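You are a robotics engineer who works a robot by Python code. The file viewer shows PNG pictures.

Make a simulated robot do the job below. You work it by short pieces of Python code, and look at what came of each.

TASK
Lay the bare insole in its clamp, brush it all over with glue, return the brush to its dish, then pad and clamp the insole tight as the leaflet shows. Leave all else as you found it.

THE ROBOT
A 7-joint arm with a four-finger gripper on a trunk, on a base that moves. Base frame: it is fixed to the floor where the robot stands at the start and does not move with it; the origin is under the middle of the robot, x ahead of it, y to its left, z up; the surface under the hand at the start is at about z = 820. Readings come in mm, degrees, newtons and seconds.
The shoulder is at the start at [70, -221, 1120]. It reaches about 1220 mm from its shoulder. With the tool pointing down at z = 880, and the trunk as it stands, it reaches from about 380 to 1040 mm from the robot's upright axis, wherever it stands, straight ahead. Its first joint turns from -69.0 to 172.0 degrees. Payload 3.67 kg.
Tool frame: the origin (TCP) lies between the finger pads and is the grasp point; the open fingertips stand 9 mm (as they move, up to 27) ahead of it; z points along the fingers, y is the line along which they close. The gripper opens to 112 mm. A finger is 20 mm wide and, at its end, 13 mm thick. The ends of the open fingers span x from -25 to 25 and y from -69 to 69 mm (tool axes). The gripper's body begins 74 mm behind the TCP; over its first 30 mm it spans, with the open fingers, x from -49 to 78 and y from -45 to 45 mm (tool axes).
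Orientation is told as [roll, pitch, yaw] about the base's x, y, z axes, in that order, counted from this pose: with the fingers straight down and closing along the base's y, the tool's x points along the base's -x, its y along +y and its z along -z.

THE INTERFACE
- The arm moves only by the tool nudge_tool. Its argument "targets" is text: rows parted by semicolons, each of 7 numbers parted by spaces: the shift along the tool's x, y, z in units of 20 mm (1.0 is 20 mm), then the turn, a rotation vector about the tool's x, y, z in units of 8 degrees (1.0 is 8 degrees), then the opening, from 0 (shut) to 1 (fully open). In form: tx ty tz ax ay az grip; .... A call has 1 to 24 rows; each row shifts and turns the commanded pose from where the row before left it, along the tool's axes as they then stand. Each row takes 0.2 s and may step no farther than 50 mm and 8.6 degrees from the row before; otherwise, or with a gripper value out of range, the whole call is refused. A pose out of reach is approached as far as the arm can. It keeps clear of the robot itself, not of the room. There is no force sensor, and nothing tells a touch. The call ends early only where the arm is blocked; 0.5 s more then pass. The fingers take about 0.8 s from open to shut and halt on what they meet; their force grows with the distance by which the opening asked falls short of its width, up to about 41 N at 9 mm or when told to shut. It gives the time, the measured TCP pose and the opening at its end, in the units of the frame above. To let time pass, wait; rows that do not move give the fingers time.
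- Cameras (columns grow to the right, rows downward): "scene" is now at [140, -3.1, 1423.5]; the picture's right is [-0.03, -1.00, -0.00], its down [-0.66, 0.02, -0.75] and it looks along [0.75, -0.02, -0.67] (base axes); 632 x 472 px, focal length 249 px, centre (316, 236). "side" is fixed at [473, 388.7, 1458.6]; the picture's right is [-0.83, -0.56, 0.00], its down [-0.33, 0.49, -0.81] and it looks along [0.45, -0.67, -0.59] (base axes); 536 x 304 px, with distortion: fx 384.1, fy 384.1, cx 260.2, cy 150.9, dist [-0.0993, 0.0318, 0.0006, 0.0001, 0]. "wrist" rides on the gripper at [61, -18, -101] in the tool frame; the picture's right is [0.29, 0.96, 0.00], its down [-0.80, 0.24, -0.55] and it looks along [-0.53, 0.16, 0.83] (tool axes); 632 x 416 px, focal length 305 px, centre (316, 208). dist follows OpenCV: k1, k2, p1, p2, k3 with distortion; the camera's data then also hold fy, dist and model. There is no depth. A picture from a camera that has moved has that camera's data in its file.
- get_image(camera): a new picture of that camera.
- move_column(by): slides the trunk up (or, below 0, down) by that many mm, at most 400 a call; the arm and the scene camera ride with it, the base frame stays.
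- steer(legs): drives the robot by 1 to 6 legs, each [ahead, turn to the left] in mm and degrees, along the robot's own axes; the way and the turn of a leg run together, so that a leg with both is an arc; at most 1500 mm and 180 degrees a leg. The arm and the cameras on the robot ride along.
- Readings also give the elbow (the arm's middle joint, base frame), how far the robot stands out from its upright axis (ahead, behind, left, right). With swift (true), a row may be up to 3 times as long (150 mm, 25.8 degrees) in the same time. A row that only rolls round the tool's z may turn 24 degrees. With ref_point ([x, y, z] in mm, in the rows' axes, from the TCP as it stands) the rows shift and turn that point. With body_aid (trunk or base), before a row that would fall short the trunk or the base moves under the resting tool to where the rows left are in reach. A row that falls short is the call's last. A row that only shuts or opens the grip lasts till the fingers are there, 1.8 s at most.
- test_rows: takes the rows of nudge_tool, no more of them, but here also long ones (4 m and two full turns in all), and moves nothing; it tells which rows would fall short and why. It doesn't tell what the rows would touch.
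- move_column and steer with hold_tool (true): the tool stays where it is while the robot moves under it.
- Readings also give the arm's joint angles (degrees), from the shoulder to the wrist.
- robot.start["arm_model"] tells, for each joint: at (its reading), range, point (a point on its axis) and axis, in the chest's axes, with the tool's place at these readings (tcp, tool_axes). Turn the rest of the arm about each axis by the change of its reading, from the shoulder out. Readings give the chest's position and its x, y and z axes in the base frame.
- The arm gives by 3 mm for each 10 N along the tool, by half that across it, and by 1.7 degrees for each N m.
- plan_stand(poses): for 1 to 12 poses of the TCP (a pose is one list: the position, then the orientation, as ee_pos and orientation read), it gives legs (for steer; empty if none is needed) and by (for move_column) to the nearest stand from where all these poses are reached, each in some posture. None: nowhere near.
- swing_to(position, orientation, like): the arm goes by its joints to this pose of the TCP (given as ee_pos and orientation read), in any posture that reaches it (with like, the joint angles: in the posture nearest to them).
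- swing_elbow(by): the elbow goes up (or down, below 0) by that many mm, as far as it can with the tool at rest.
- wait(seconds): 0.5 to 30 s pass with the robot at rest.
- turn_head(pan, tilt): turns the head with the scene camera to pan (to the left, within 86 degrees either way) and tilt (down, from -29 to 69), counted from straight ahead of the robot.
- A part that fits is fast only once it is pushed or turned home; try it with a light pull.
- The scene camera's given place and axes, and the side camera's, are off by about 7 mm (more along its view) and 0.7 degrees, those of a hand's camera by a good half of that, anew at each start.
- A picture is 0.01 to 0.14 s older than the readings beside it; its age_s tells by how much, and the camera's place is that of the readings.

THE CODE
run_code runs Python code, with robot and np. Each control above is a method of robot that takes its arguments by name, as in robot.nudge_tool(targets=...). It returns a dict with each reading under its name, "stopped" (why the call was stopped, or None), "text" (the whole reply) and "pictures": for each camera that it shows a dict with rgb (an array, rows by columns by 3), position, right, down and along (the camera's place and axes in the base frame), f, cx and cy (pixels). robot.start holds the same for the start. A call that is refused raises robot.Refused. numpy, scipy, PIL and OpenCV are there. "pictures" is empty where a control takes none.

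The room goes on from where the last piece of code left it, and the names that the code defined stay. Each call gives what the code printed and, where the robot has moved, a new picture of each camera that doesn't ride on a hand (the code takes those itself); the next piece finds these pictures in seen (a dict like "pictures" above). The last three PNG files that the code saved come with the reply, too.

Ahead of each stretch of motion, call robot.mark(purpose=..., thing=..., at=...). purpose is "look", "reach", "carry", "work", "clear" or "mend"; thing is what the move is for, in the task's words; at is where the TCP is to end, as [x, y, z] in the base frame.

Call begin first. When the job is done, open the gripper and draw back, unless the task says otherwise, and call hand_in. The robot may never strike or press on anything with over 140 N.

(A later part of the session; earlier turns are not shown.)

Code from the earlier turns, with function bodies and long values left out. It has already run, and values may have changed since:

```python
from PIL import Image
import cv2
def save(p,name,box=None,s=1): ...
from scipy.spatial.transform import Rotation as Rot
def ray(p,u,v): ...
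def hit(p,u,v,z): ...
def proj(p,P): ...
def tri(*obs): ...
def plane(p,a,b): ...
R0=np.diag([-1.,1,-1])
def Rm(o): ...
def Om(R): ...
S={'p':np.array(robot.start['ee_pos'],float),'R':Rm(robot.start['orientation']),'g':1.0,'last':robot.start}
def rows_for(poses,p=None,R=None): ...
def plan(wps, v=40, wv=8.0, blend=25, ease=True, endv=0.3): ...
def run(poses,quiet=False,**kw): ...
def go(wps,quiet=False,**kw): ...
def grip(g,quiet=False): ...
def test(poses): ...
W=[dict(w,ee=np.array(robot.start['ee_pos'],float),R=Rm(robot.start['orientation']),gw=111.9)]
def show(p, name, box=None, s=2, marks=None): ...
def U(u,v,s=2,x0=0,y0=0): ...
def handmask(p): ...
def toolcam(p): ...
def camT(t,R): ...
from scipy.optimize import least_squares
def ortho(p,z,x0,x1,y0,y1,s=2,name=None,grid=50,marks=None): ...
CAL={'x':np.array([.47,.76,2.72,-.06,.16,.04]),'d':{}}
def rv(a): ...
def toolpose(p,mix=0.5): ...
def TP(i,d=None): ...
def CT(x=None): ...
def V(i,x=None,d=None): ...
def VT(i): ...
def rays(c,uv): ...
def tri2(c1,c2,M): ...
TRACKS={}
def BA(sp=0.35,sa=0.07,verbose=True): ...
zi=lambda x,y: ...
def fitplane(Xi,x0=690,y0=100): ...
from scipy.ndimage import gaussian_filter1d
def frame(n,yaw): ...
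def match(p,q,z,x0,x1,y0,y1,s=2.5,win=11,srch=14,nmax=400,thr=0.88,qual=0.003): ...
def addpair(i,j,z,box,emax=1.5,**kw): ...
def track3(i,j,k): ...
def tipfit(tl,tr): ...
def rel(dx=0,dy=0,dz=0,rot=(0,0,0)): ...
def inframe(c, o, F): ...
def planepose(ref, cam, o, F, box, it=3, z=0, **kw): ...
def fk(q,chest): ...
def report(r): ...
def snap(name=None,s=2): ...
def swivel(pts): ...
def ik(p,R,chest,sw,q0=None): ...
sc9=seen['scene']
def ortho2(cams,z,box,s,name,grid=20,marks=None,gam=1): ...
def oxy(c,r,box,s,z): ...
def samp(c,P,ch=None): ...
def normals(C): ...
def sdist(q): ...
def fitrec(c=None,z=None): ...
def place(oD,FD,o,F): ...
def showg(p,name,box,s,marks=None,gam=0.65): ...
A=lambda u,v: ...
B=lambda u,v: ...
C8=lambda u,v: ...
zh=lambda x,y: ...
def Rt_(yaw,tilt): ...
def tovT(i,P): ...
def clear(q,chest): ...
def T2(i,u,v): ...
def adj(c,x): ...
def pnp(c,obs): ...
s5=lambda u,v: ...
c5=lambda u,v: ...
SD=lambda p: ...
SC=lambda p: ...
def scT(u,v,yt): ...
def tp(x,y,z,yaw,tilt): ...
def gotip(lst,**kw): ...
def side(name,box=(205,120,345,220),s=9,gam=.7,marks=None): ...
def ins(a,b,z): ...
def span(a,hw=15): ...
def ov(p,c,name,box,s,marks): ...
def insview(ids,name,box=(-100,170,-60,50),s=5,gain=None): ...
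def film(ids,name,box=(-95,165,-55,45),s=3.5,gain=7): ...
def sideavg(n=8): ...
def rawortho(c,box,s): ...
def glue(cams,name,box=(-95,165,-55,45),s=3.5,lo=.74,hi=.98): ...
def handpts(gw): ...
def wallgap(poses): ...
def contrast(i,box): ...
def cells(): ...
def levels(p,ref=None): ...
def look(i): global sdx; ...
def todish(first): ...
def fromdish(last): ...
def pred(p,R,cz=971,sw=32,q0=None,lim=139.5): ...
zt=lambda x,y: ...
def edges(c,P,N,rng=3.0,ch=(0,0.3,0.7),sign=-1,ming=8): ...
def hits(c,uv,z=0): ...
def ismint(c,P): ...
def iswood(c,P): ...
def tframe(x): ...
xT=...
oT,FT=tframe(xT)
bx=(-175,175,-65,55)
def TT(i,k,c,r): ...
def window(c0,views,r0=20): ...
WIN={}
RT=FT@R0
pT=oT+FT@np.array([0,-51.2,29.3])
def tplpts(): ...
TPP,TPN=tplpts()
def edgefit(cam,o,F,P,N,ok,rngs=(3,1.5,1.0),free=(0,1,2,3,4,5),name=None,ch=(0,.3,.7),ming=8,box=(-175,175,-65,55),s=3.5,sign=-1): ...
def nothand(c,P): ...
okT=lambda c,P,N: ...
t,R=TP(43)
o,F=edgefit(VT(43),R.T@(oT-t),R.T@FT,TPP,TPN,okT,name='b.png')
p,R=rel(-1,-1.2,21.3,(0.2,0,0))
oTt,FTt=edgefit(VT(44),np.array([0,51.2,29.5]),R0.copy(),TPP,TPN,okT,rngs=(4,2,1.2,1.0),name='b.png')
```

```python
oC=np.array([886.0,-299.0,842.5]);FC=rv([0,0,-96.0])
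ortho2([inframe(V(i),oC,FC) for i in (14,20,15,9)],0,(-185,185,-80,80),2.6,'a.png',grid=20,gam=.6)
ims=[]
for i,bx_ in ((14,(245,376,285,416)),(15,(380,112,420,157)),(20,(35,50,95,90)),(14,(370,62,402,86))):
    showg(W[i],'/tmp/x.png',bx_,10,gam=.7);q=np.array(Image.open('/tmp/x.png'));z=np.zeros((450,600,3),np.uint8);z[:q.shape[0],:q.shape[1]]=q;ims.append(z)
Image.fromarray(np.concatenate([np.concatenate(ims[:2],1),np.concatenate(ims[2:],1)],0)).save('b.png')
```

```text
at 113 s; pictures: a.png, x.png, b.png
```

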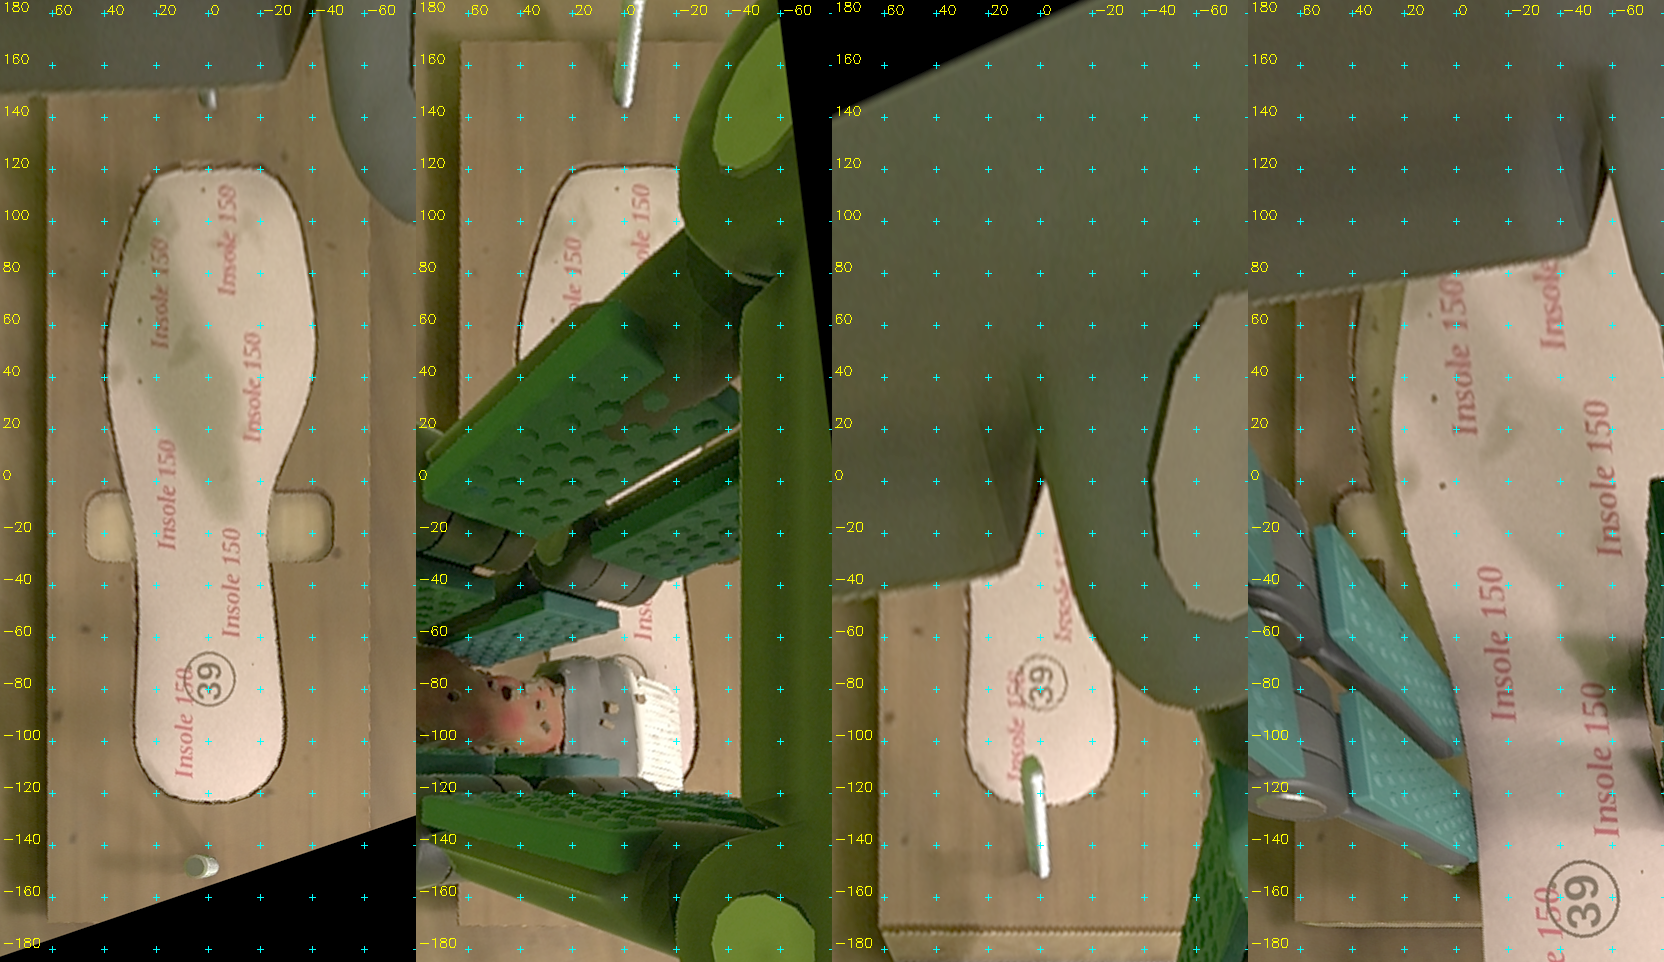

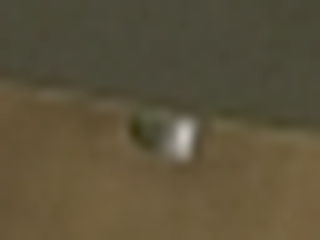

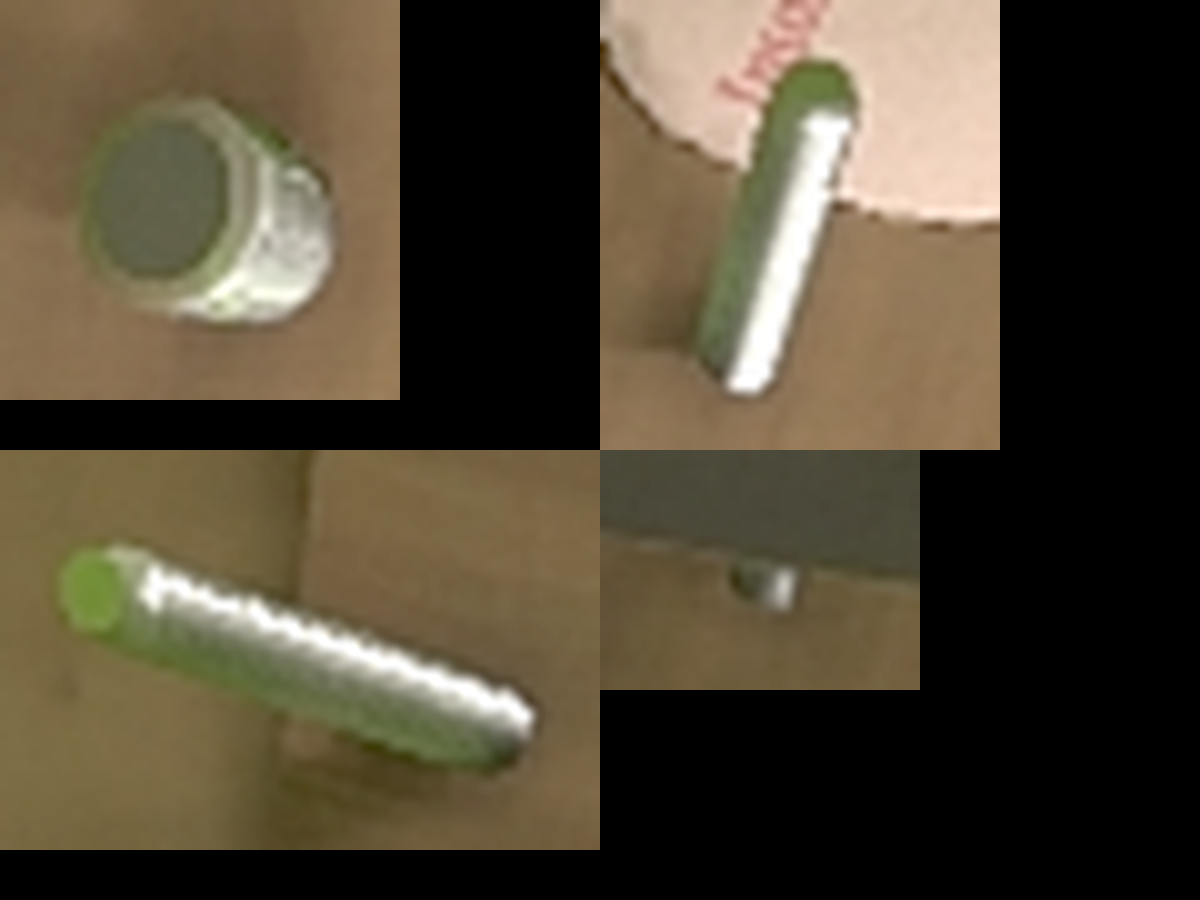

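```python
TRACKS['nstud']={14:U(160,195,10,245,376),15:U(218,82,10,380,112)}
addpair(14,20,843,(840,925,-430,-340),qual=0.002)
addpair(14,22,843,(870,930,-250,-170),qual=0.002)
BA(verbose=False)
for i in (14,15,20): print(i,np.round(CAL['d'][i],2))
ns,e=tri(*[(V(i),*uv) for i,uv in TRACKS['nstud'].items()]);print(ns,e)
fs=hit(V(20),*U(92,143,10,35,50),ns[2]);print('far top',fs,np.linalg.norm(fs-ns))
print('far base 14',hit(V(14),*U(163,128,10,370,62),843),'far base 20',hit(V(20),*U(498,280,10,35,50),843))
for i in (14,20,10,11,13,9,15):
    c=inframe(V(i),oC,FC);a=np.arange(-165,166,3.)
    for sg,ch,sn in ((1,(.5,.4,0),-1),):
        P=np.c_[a,0*a+62*sg,0*a];N=np.tile([0,sg,0.],(len(a),1));uv,k,_=edges(c,P,N,3,ch=ch,sign=sn,ming=4);k&=nothand(c,P-N*3)&nothand(c,P-N*8)
        q=hits(c,uv[k]);r=least_squares(lambda x:x[0]+x[1]*q[:,0]-q[:,1],[62,0],loss='cauchy',f_scale=.2);print(i,k.sum(),np.round(r.x[0],2),np.round(np.degrees(r.x[1]),2),np.round(np.median(abs(r.fun)),2),np.round([q[:,0].min(),q[:,0].max()]))
print((ns-oC)@FC,(fs-oC)@FC)
ortho2([inframe(V(14),oC,FC)],0,(-130,10,-75,75),7,'a.png',grid=10,gam=.6)
```

```text
(14, 20) 30
(14, 22) 17
mount [ 0.85  0.51  1.58 -0.04  0.22 -0.04] +- [0.38 0.21 0.69 0.09 0.07 0.05] tipdz -0.38 cost 90.5
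14 [ 0.35 -0.02  0.19  0.   -0.02 -0.04]
15 [-0.16 -0.34  0.42 -0.03  0.05  0.01]
20 [-0.03 -0.05 -0.   -0.   -0.   -0.  ]
[ 901.6861587  -151.48119792  875.1214079 ] [0.0, 0.0]
far top [ 870.84666298 -447.55486509  875.1214079 ] 297.6754791502313
far base 14 [ 871.22488118 -446.46279682  843.        ] far base 20 [ 870.78779703 -446.04802662  843.        ]
14 106 62.38 0.05 0.07 [-165.  150.]
20 54 63.39 -0.17 0.1 [-165.  165.]
10 47 63.01 0.03 0.05 [-141.  150.]
11 49 62.61 0.0 0.01 [-126.  105.]
13 50 62.57 0.02 0.04 [-126.   99.]
9 43 62.51 -0.07 0.06 [-165.   72.]
15 42 62.25 -0.04 0.06 [-165.  -42.]
[-148.35032871    0.1803146    32.6214079 ] [149.32502103   0.4578863   32.6214079 ]
at 113 s; pictures: a.png
```

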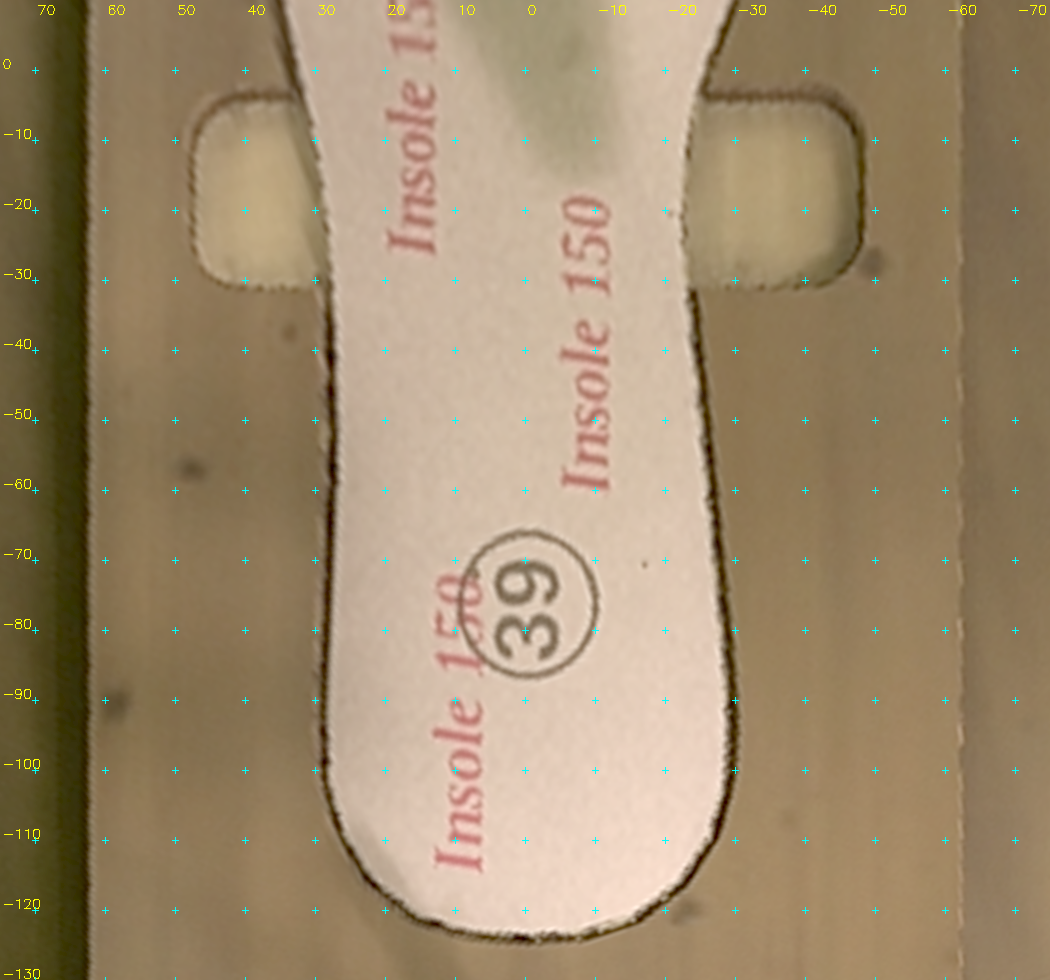

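```python
oC=np.array([886.2,-299.0,843.3]);FC=rv([0,0,-95.98])
oTt,FTt=edgefit(VT(44),oTt,FTt,TPP,TPN,okT,rngs=(1.5,1.0));print(oTt)
p,R=place([oC[0],oC[1],884.0],FC,oTt,FTt);print(p,Om(R))
go([([700,0,922],[0,0,-42],None),([790,-200,922],[0,0,-84],None),(p+[-4,8,8],R,None),(p,R,None)],v=36,wv=7,blend=40)
snap('a.png')
oTt,FTt=edgefit(VT(45),oTt,FTt,TPP,TPN,okT,rngs=(1.5,1.0));print(oTt,Rot.from_matrix(FTt@R0).as_rotvec(degrees=True))
def inclamp(i,o,F):
    t,R=TP(i);q=(t+R@o-oC)@FC;e=Rot.from_matrix(FC.T@R@F).as_euler('xyz',degrees=True);return np.round(q,2),np.round(e,2)
print(inclamp(45,oTt,FTt))
ortho2([inframe(V(14),oC,FC),inframe(V(45),oC,FC)],0,(-130,150,-80,75),4.5,'b.png',grid=10,gam=.6)
side('c.png');
```

```text
n 170 mad 0.15 sd [0.06 0.07 0.14 0.12 0.09 0.04]
[-1.16464121e-02  5.08562586e+01  2.78023510e+01]
[ 835.24850573 -293.54766419  911.08407579] [ 8.06151957e-01  5.37823184e-03 -9.60978164e+01]
t 116.5 pos [837.6, -295.1, 907.8] ori [0.7, 0.1, -96.0] w 12.1 err [ 2.4 -1.6 -3.3] [0.11 0.1  0.1 ] stop None
   joints [129.3, 37.6, 45.4, 85.7, 122.0, 76.0, -51.9] elbow [415.5, -518.0, 1222.7] chest z 970.1 {'shelf': 114, 'leaflet': 51, 'wall': 37, 'back': 185}
wrist picture 45 cam-err [ 1.  -1.2 -2.4] [-0.   0.1  0.1]
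n 109 mad 0.1 sd [0.06 0.12 0.26 0.18 0.19 0.1 ]
[1.34906980e-02 5.00772826e+01 2.77061969e+01] [-0.02559723 -0.01946632 -0.08664576]
(array([ 1.09,  0.98, 37.84]), array([0.73, 0.03, 0.07]))
at 117 s; pictures: scene, side, a.png, b.png, c.png
```

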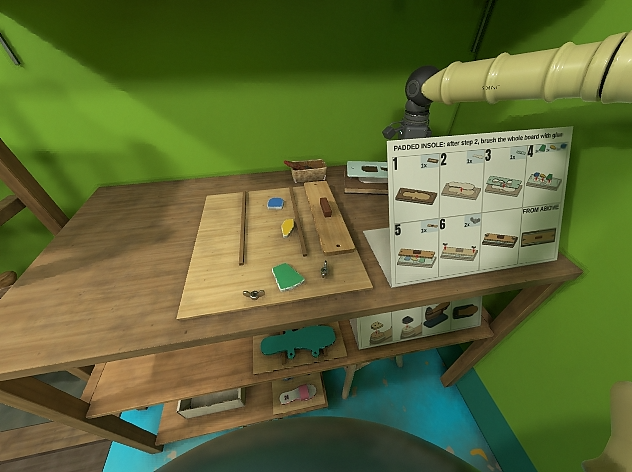

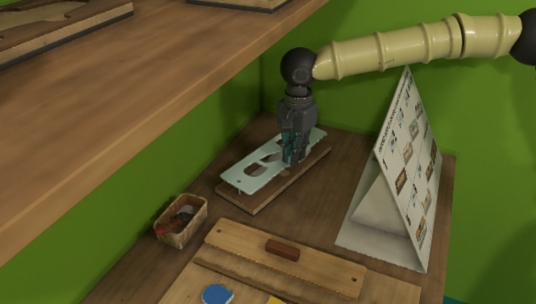

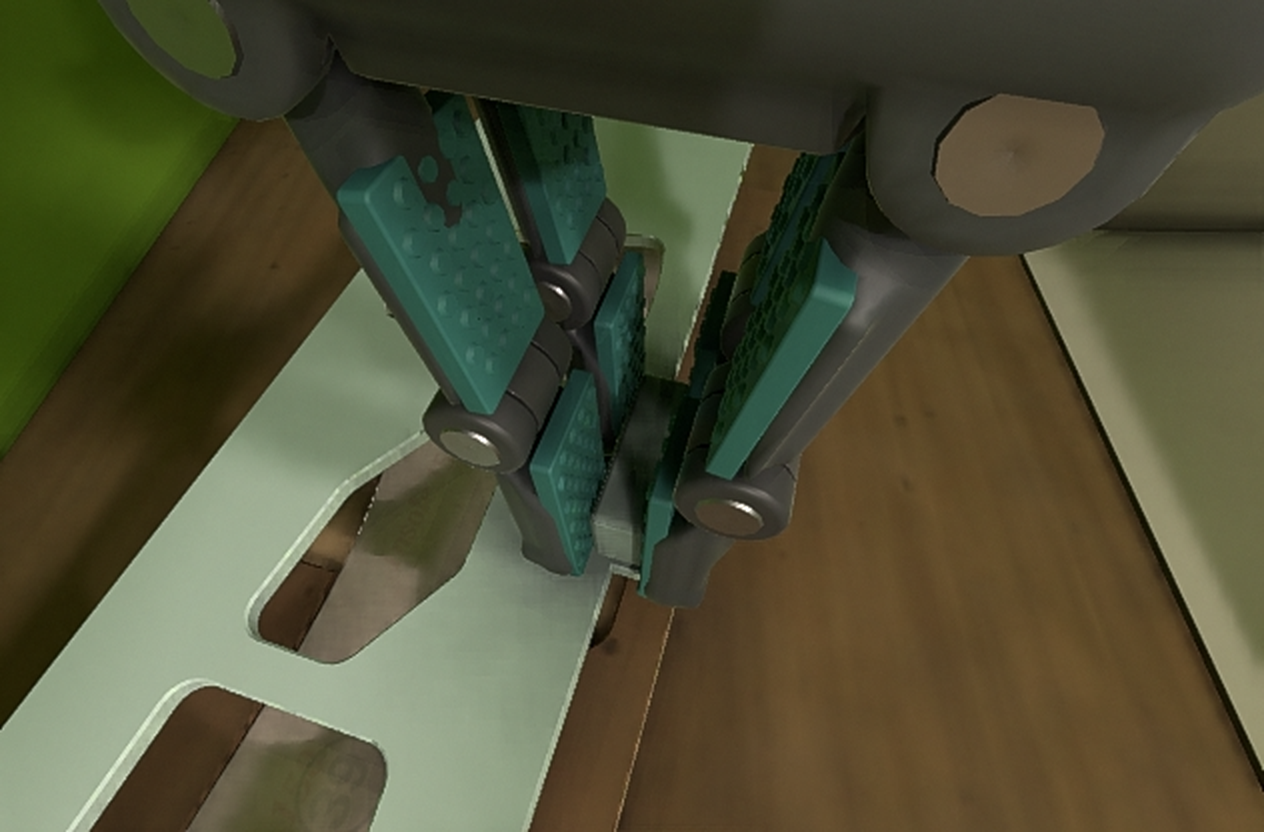

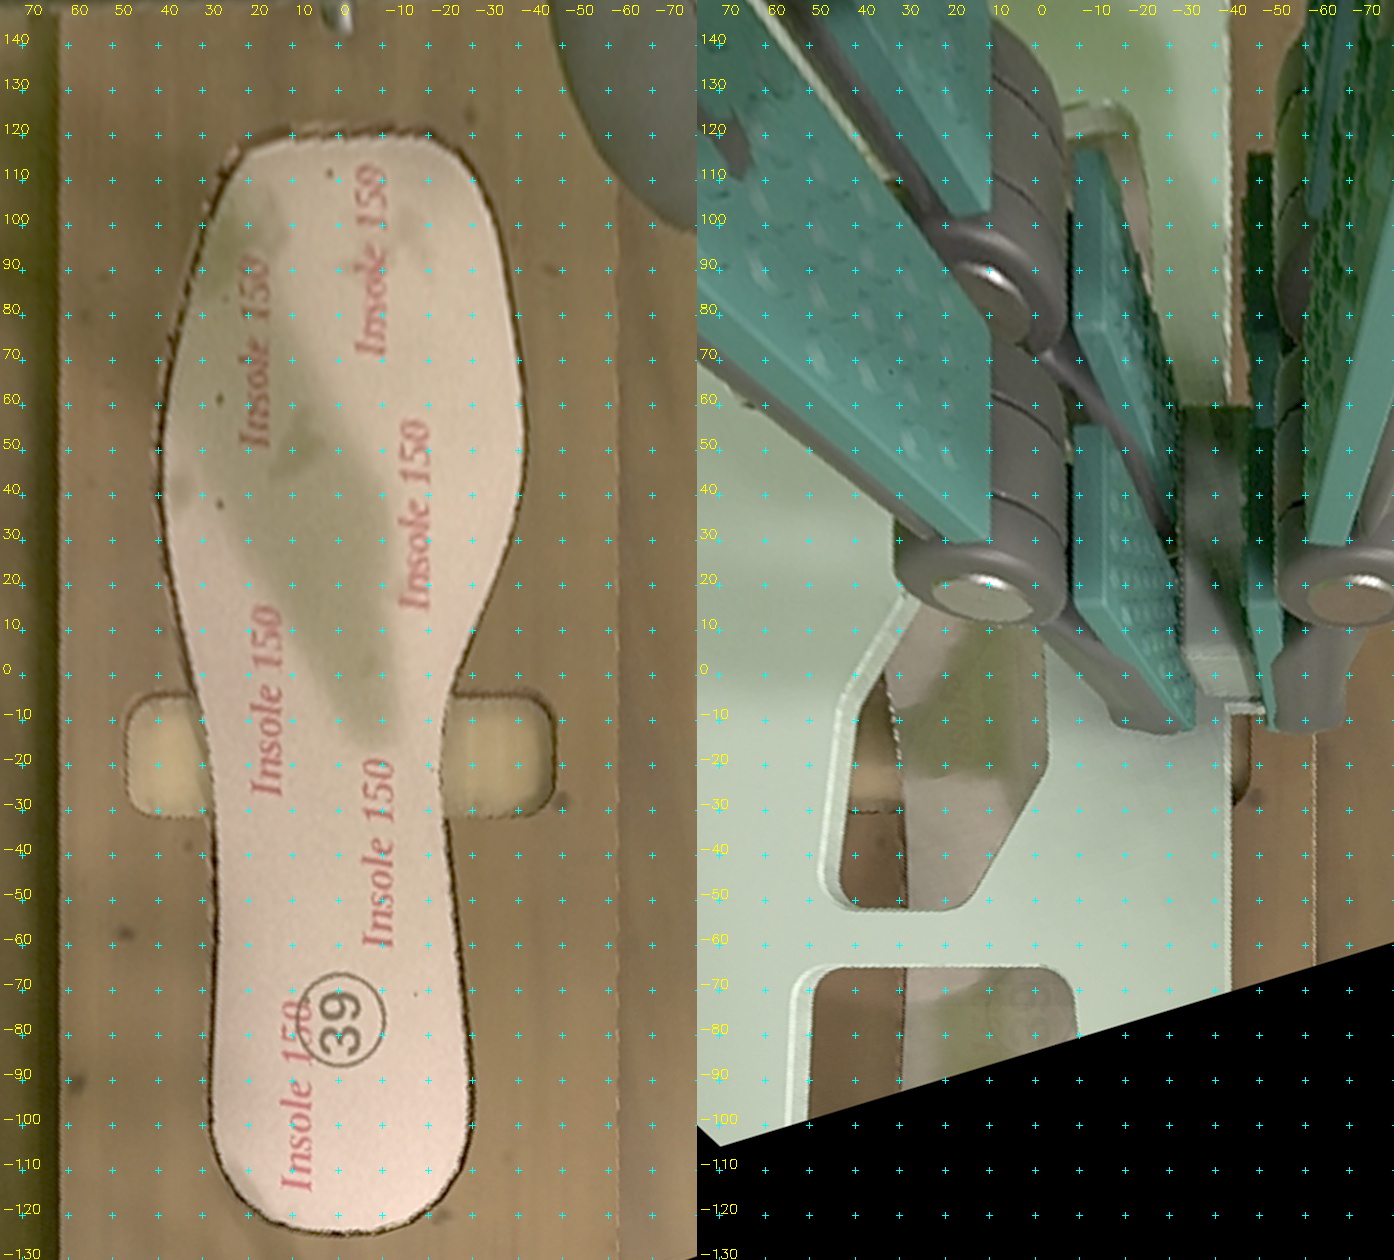

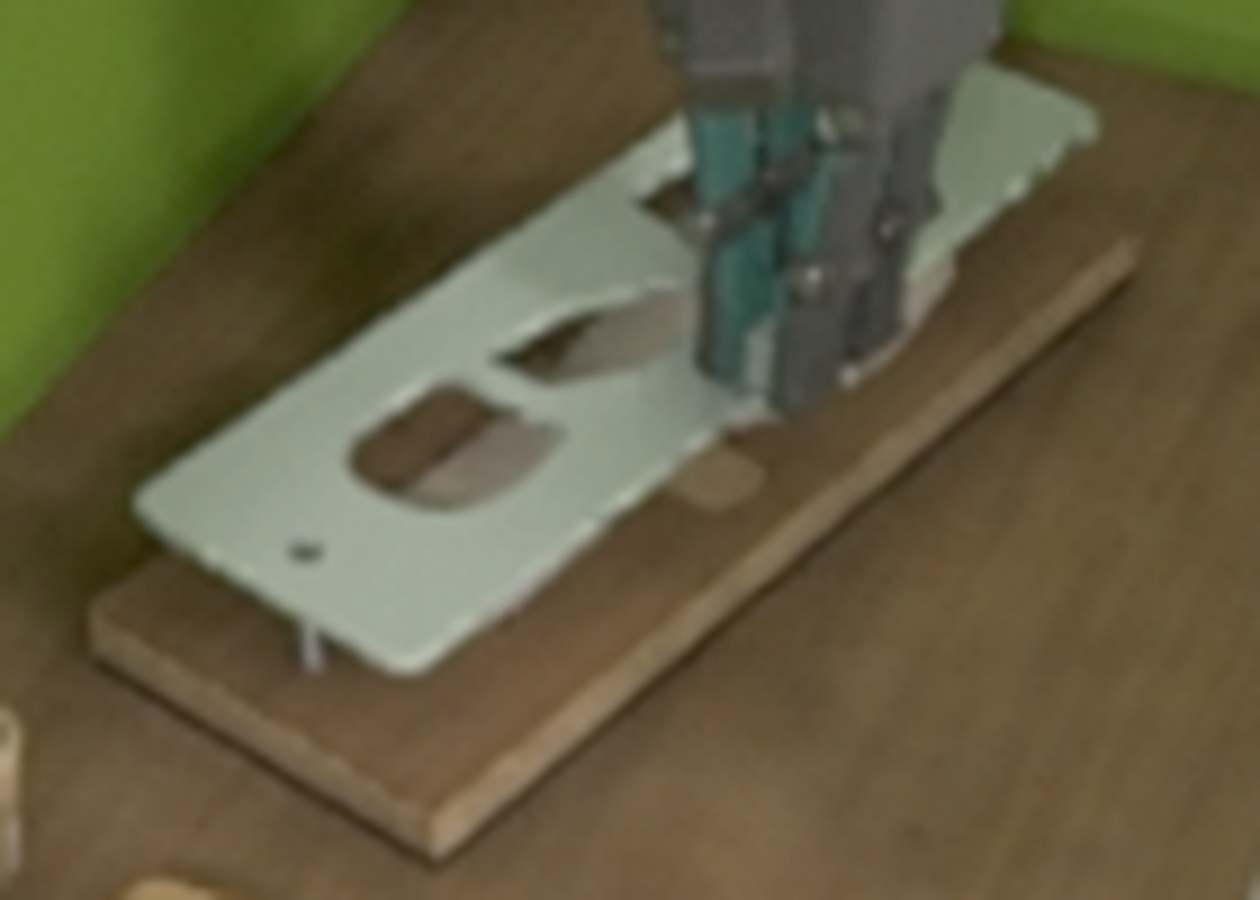

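```python
oTt,FTt=edgefit(VT(44),oTt,FTt,TPP,TPN,okT,rngs=(2,1.2,1.0));print(oTt,Rot.from_matrix(FTt@R0).as_rotvec(degrees=True))
print(inclamp(45,oTt,FTt), np.abs(W[45]['rgb'][50:140,430:560].astype(float)-W[44]['rgb'][50:140,430:560]).mean())
go([(S['p']+FC@np.array([0.3,-1.8,0]),None,None)],v=5)
snap()
print(inclamp(46,oTt,FTt))
ortho2([inframe(V(i),oC,FC) for i in (14,45,46)],0,(-70,10,-70,50),8,'b.png',grid=10,gam=.6)
def sidezoom(name,P,hw=12,s=24,marks=None):
    p=sideavg(6);u,v=proj(SD(p),np.array(P,float));box=(int(u)-hw,int(v)-hw,int(u)+hw,int(v)+hw);save(p,name,box,s);im=np.array(Image.open(name));im=(255*(im/255.)**.7).astype(np.uint8)
    if marks is not None:
        for u,v in proj(SD(p),np.array(marks,float)): cv2.circle(im,(int((u-box[0])*s),int((v-box[1])*s)),2,(255,0,255),-1)
    Image.fromarray(im).save(name)
```

```text
n 170 mad 0.12 sd [0.06 0.07 0.14 0.12 0.09 0.05]
[-4.91980896e-03  5.08310217e+01  2.77623157e+01] [ 0.85548867  0.04965971 -0.12833236]
(array([ 1.1 ,  1.74, 37.8 ]), array([-0.15,  0.1 ,  0.11])) 34.944131054131056
t 117.0 pos [834.6, -293.7, 908.5] ori [0.8, 0.2, -95.9] w 12.1 err [ 1.2 -0.  -2.6] [ 0.19 -0.01  0.2 ] stop None
   joints [129.4, 37.7, 45.4, 86.0, 121.9, 76.0, -51.8] elbow [416.3, -520.1, 1221.9] chest z 970.0 {'shelf': 114, 'leaflet': 51, 'wall': 37, 'back': 187}
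wrist picture 46 cam-err [-0.9 -1.  -3.4] [ 0.07 -0.01  0.24]
(array([ 0.53, -1.65, 37.76]), array([-0.05,  0.19,  0.23]))
at 117 s; pictures: scene, side, b.png
```

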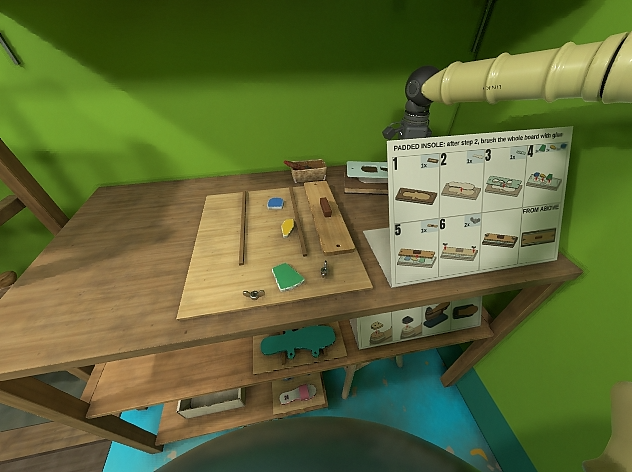

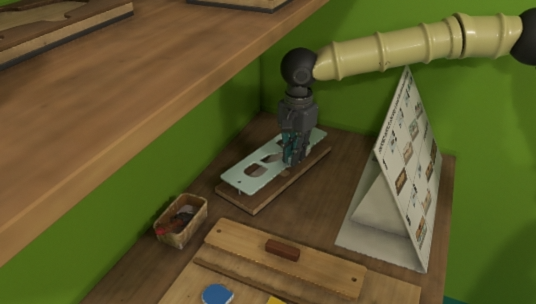

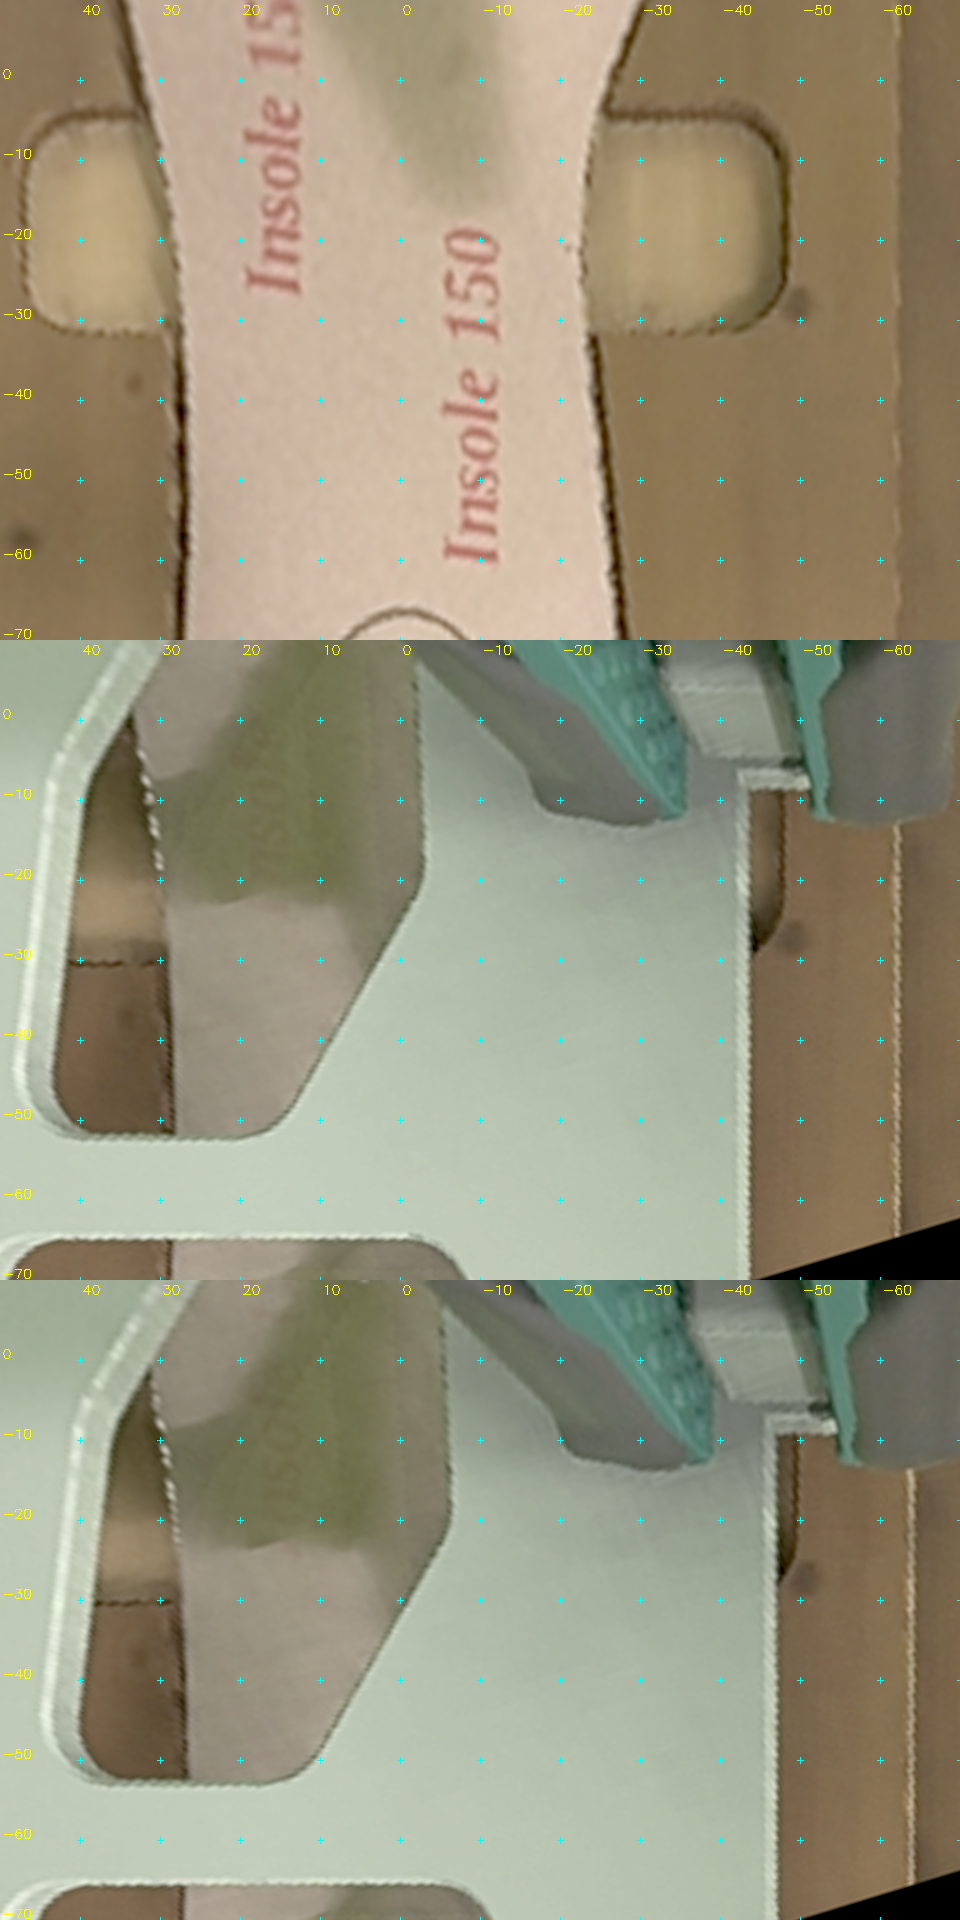

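```python
go([(S['p']+[0.2,0,-12],rv([0,0,-0.12])@S['R'],None)],v=5)
snap('a.png')
print(inclamp(47,oTt,FTt))
side('c.png');
```

```text
t 118.1 pos [834.8, -294.2, 898.0] ori [0.8, -0.1, -96.0] w 12.1 err [ 1.2 -0.5 -1.1] [-0.1   0.02  0.22] stop None
   joints [129.0, 37.7, 45.1, 86.5, 121.4, 75.2, -51.3] elbow [419.6, -519.4, 1219.1] chest z 970.0 {'shelf': 121, 'leaflet': 44, 'wall': 36, 'back': 187}
wrist picture 47 cam-err [ 0.3  0.1 -0.6] [-0.25 -0.01  0.21]
(array([ 0.39, -0.86, 27.9 ]), array([-0.04, -0.12,  0.11]))
at 118 s; pictures: scene, side, a.png, c.png
```

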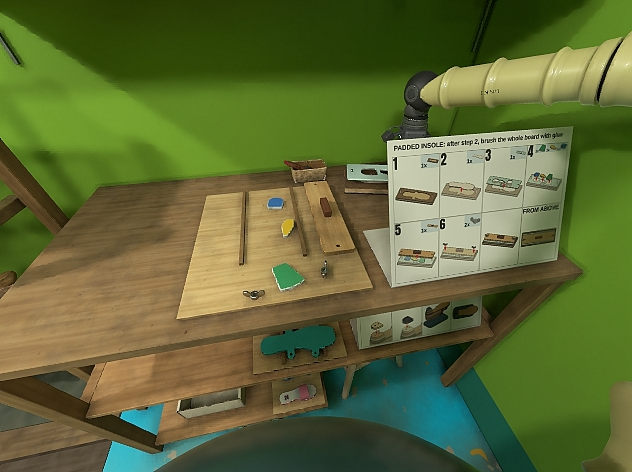

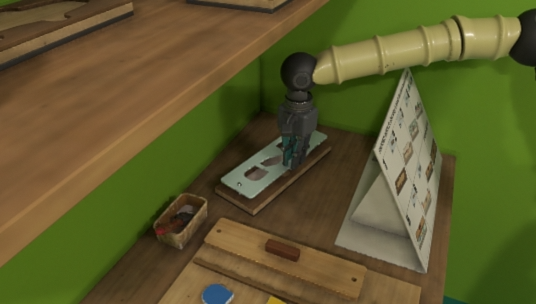

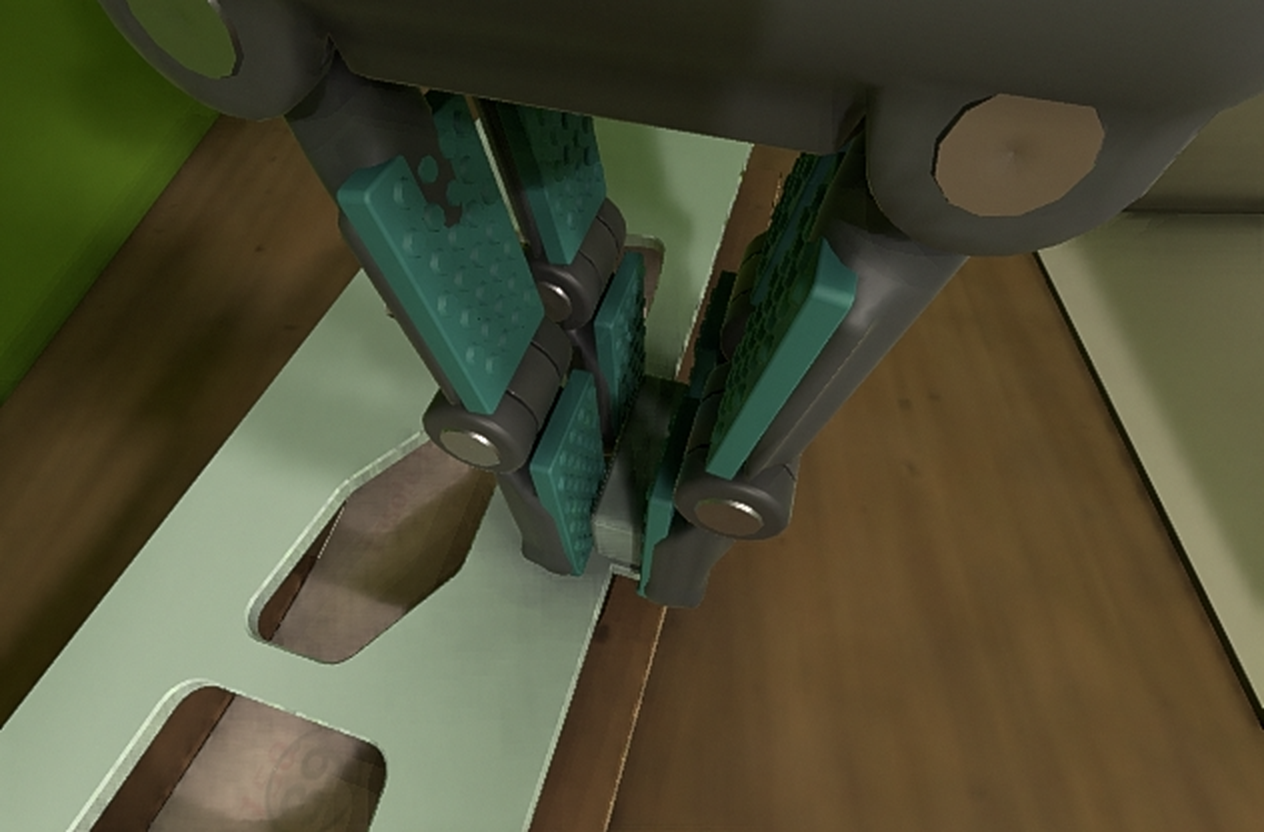

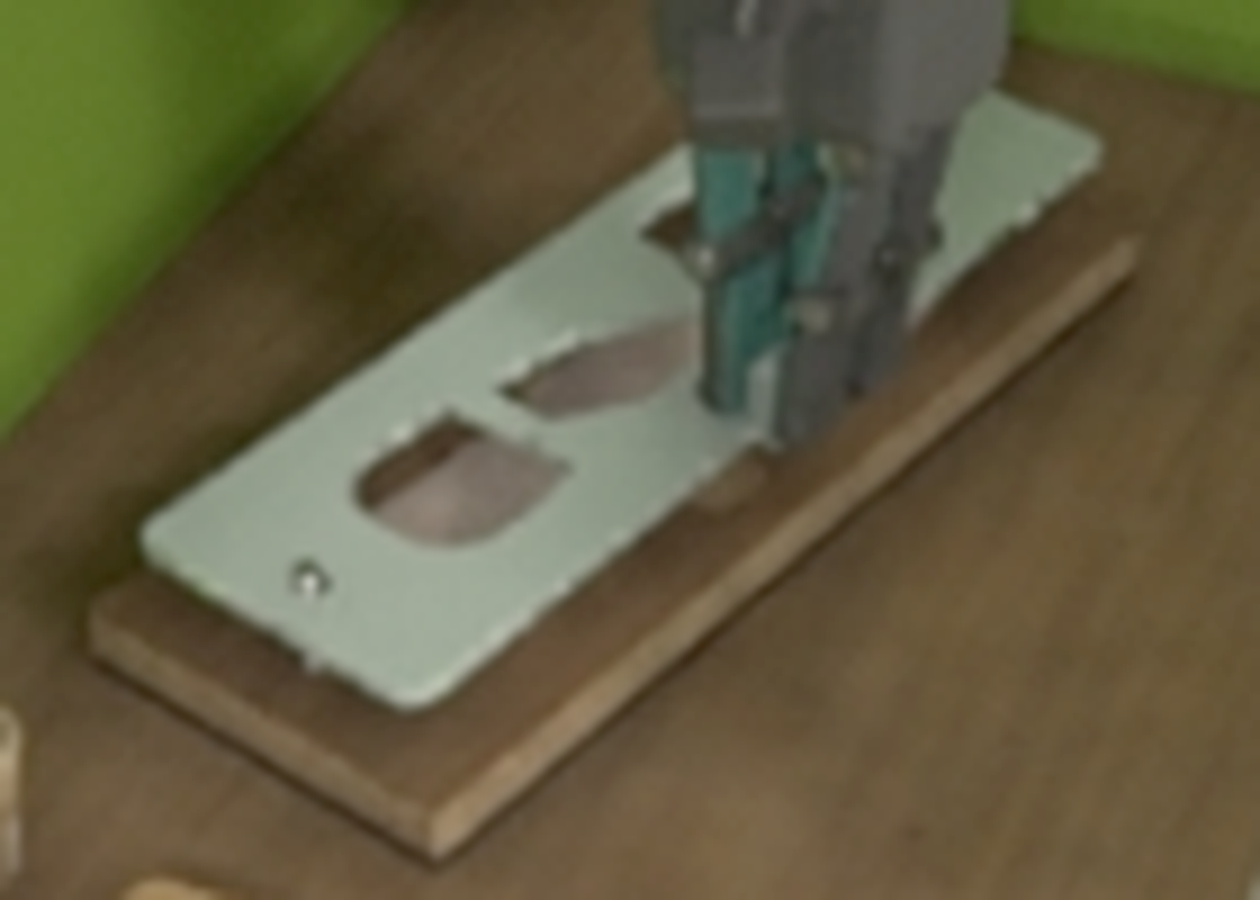

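```python
go([(S['p']+[0,0,-24.5],None,None)],v=9)
snap()
print(inclamp(48,oTt,FTt))
robot.mark(purpose='clear',thing='template',at=[865,-215,935])
grip(26/112)
go([(S['p']+[0,0,26],None,0.3),([868,-205,935],[0,0,-95],0.85)],v=30)
snap('a.png')
side('c.png');
```

```text
t 119.3 pos [834.6, -292.9, 875.3] ori [1.0, 0.1, -95.9] w 12.1 err [1.  0.8 0.7] [ 0.07 -0.2   0.32] stop None
   joints [127.8, 38.0, 44.7, 87.3, 120.5, 73.4, -50.7] elbow [420.4, -523.2, 1210.0] chest z 970.2 {'shelf': 136, 'leaflet': 28, 'wall': 34, 'back': 188}
wrist picture 48 cam-err [0.1 0.6 1.9] [-0.06 -0.16  0.12]
(array([-0.58, -1.09,  5.71]), array([0.13, 0.08, 0.11]))
t 119.9 pos [834.3, -293.1, 875.3] ori [0.6, 0.0, -96.0] w 26.4 err [0.7 0.6 0.7] [0.02 0.21 0.22] stop None
   joints [127.7, 37.9, 44.7, 87.2, 120.7, 73.7, -50.9] elbow [422.6, -519.7, 1209.9] chest z 970.0 {'shelf': 137, 'leaflet': 28, 'wall': 34, 'back': 187}
t 121.6 pos [869.3, -204.0, 933.8] ori [-0.2, 0.1, -95.1] w 95.7 err [ 1.3  1.  -1.2] [ 0.12  0.19 -0.1 ] stop None
   joints [126.8, 28.7, 48.7, 78.6, 126.3, 78.3, -50.7] elbow [460.8, -445.0, 1233.0] chest z 970.5 {'shelf': 79, 'leaflet': 80, 'wall': 103, 'back': 136}
wrist picture 49 cam-err [-0.1  0.8 -0.3] [ 0.01  0.14 -0.14]
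at 122 s; pictures: scene, side, a.png, c.png
```

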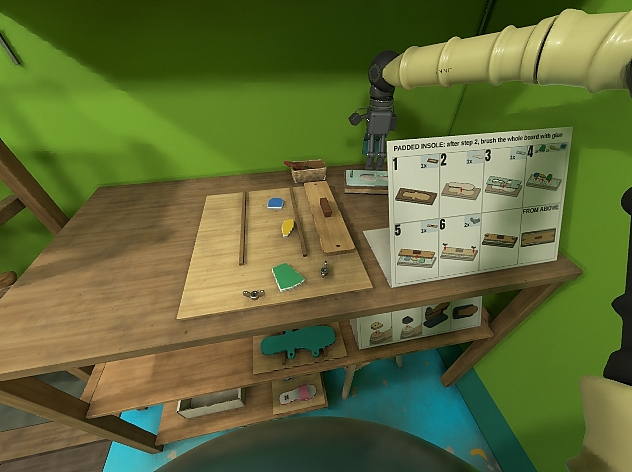

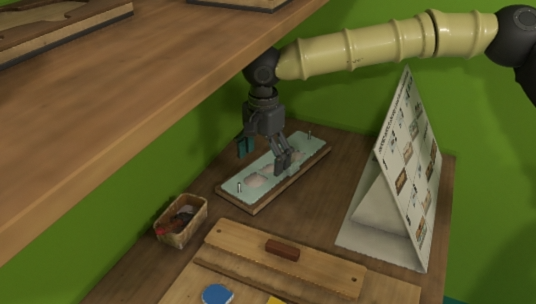

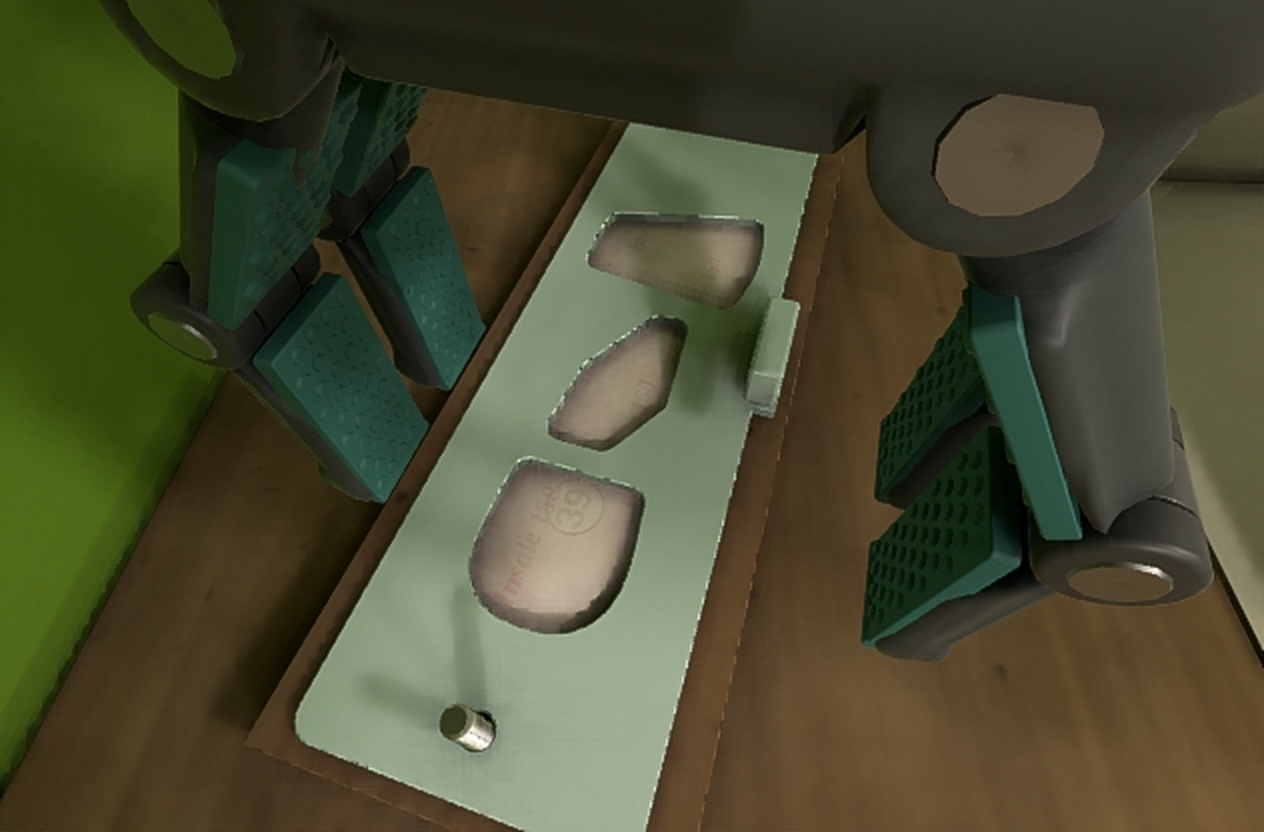

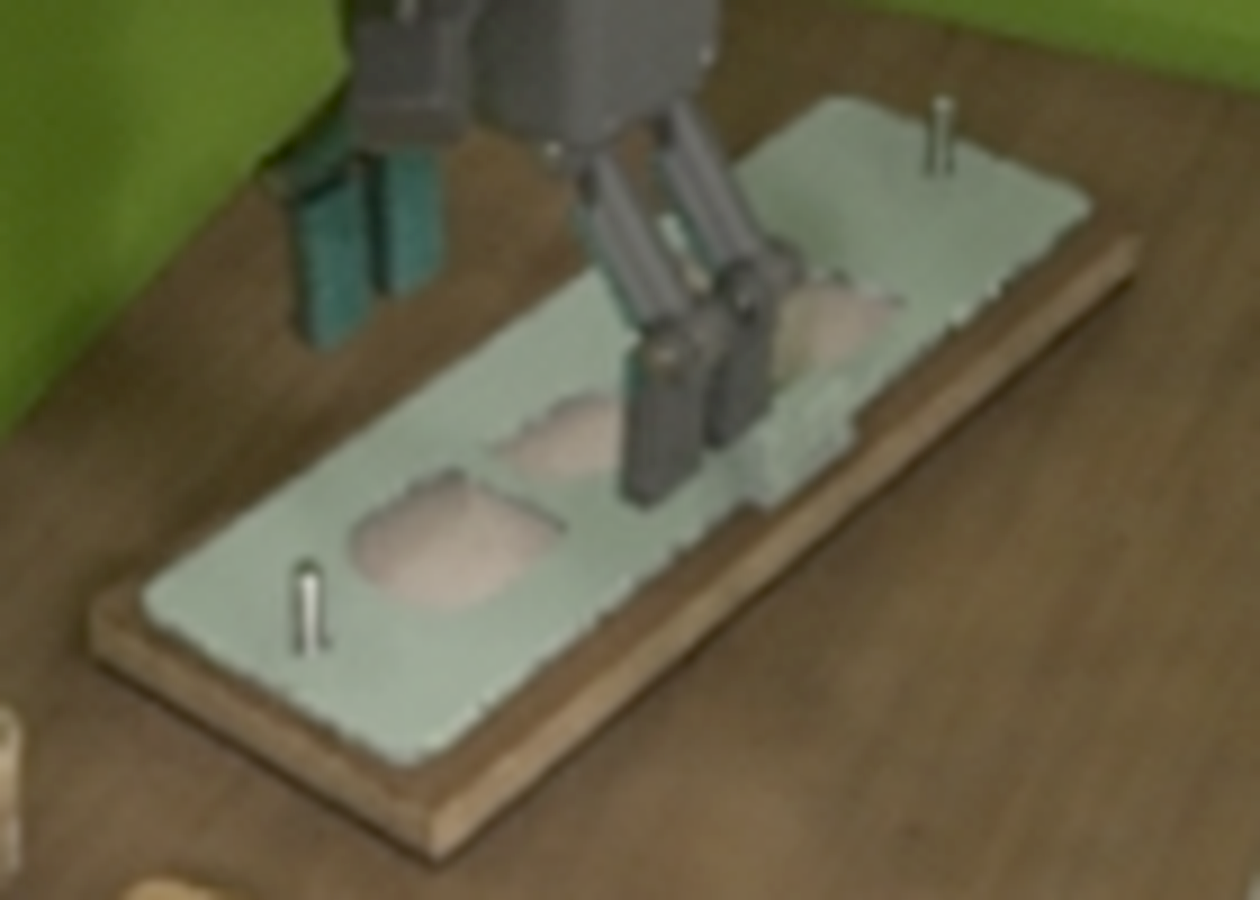

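```python
okT2=lambda c,P,N: ismint(c,P-N*2.5)&(abs(P[:,1])>49)&nothand(c,P+N*4)|(ismint(c,P-N*2.5)&(abs(P[:,0])>164)&nothand(c,P+N*4))
o49,F49=edgefit(V(49),oC+[0,0,4.5],FC,TPP,TPN,okT2,rngs=(3,1.5,1.0),free=(0,1,2,5),name='c.png',ch=(0,.6,.4));print(o49,Rot.from_matrix(F49).as_euler('xyz',degrees=True))
ortho2([inframe(V(49),o49,F49)],0,(-170,100,-70,70),4.5,'c.png',grid=20,marks=np.concatenate(list(WIN.values()))[::2],gam=.8)
ortho2([V(i) for i in (42,43,44)],837,(610,700,20,90),7,'a.png',grid=10)
ortho2([V(i) for i in (41,16,26,43)]+[SC(sc9)],837,(735,815,60,135),4.2,'b.png',grid=10)
```

```text
n 92 mad 0.01 sd [0.05 0.06 0.11 0.03]
[ 887.06938333 -299.13083766  848.10698251] [  0.           0.         -96.00921643]
at 122 s; pictures: c.png, a.png, b.png
```

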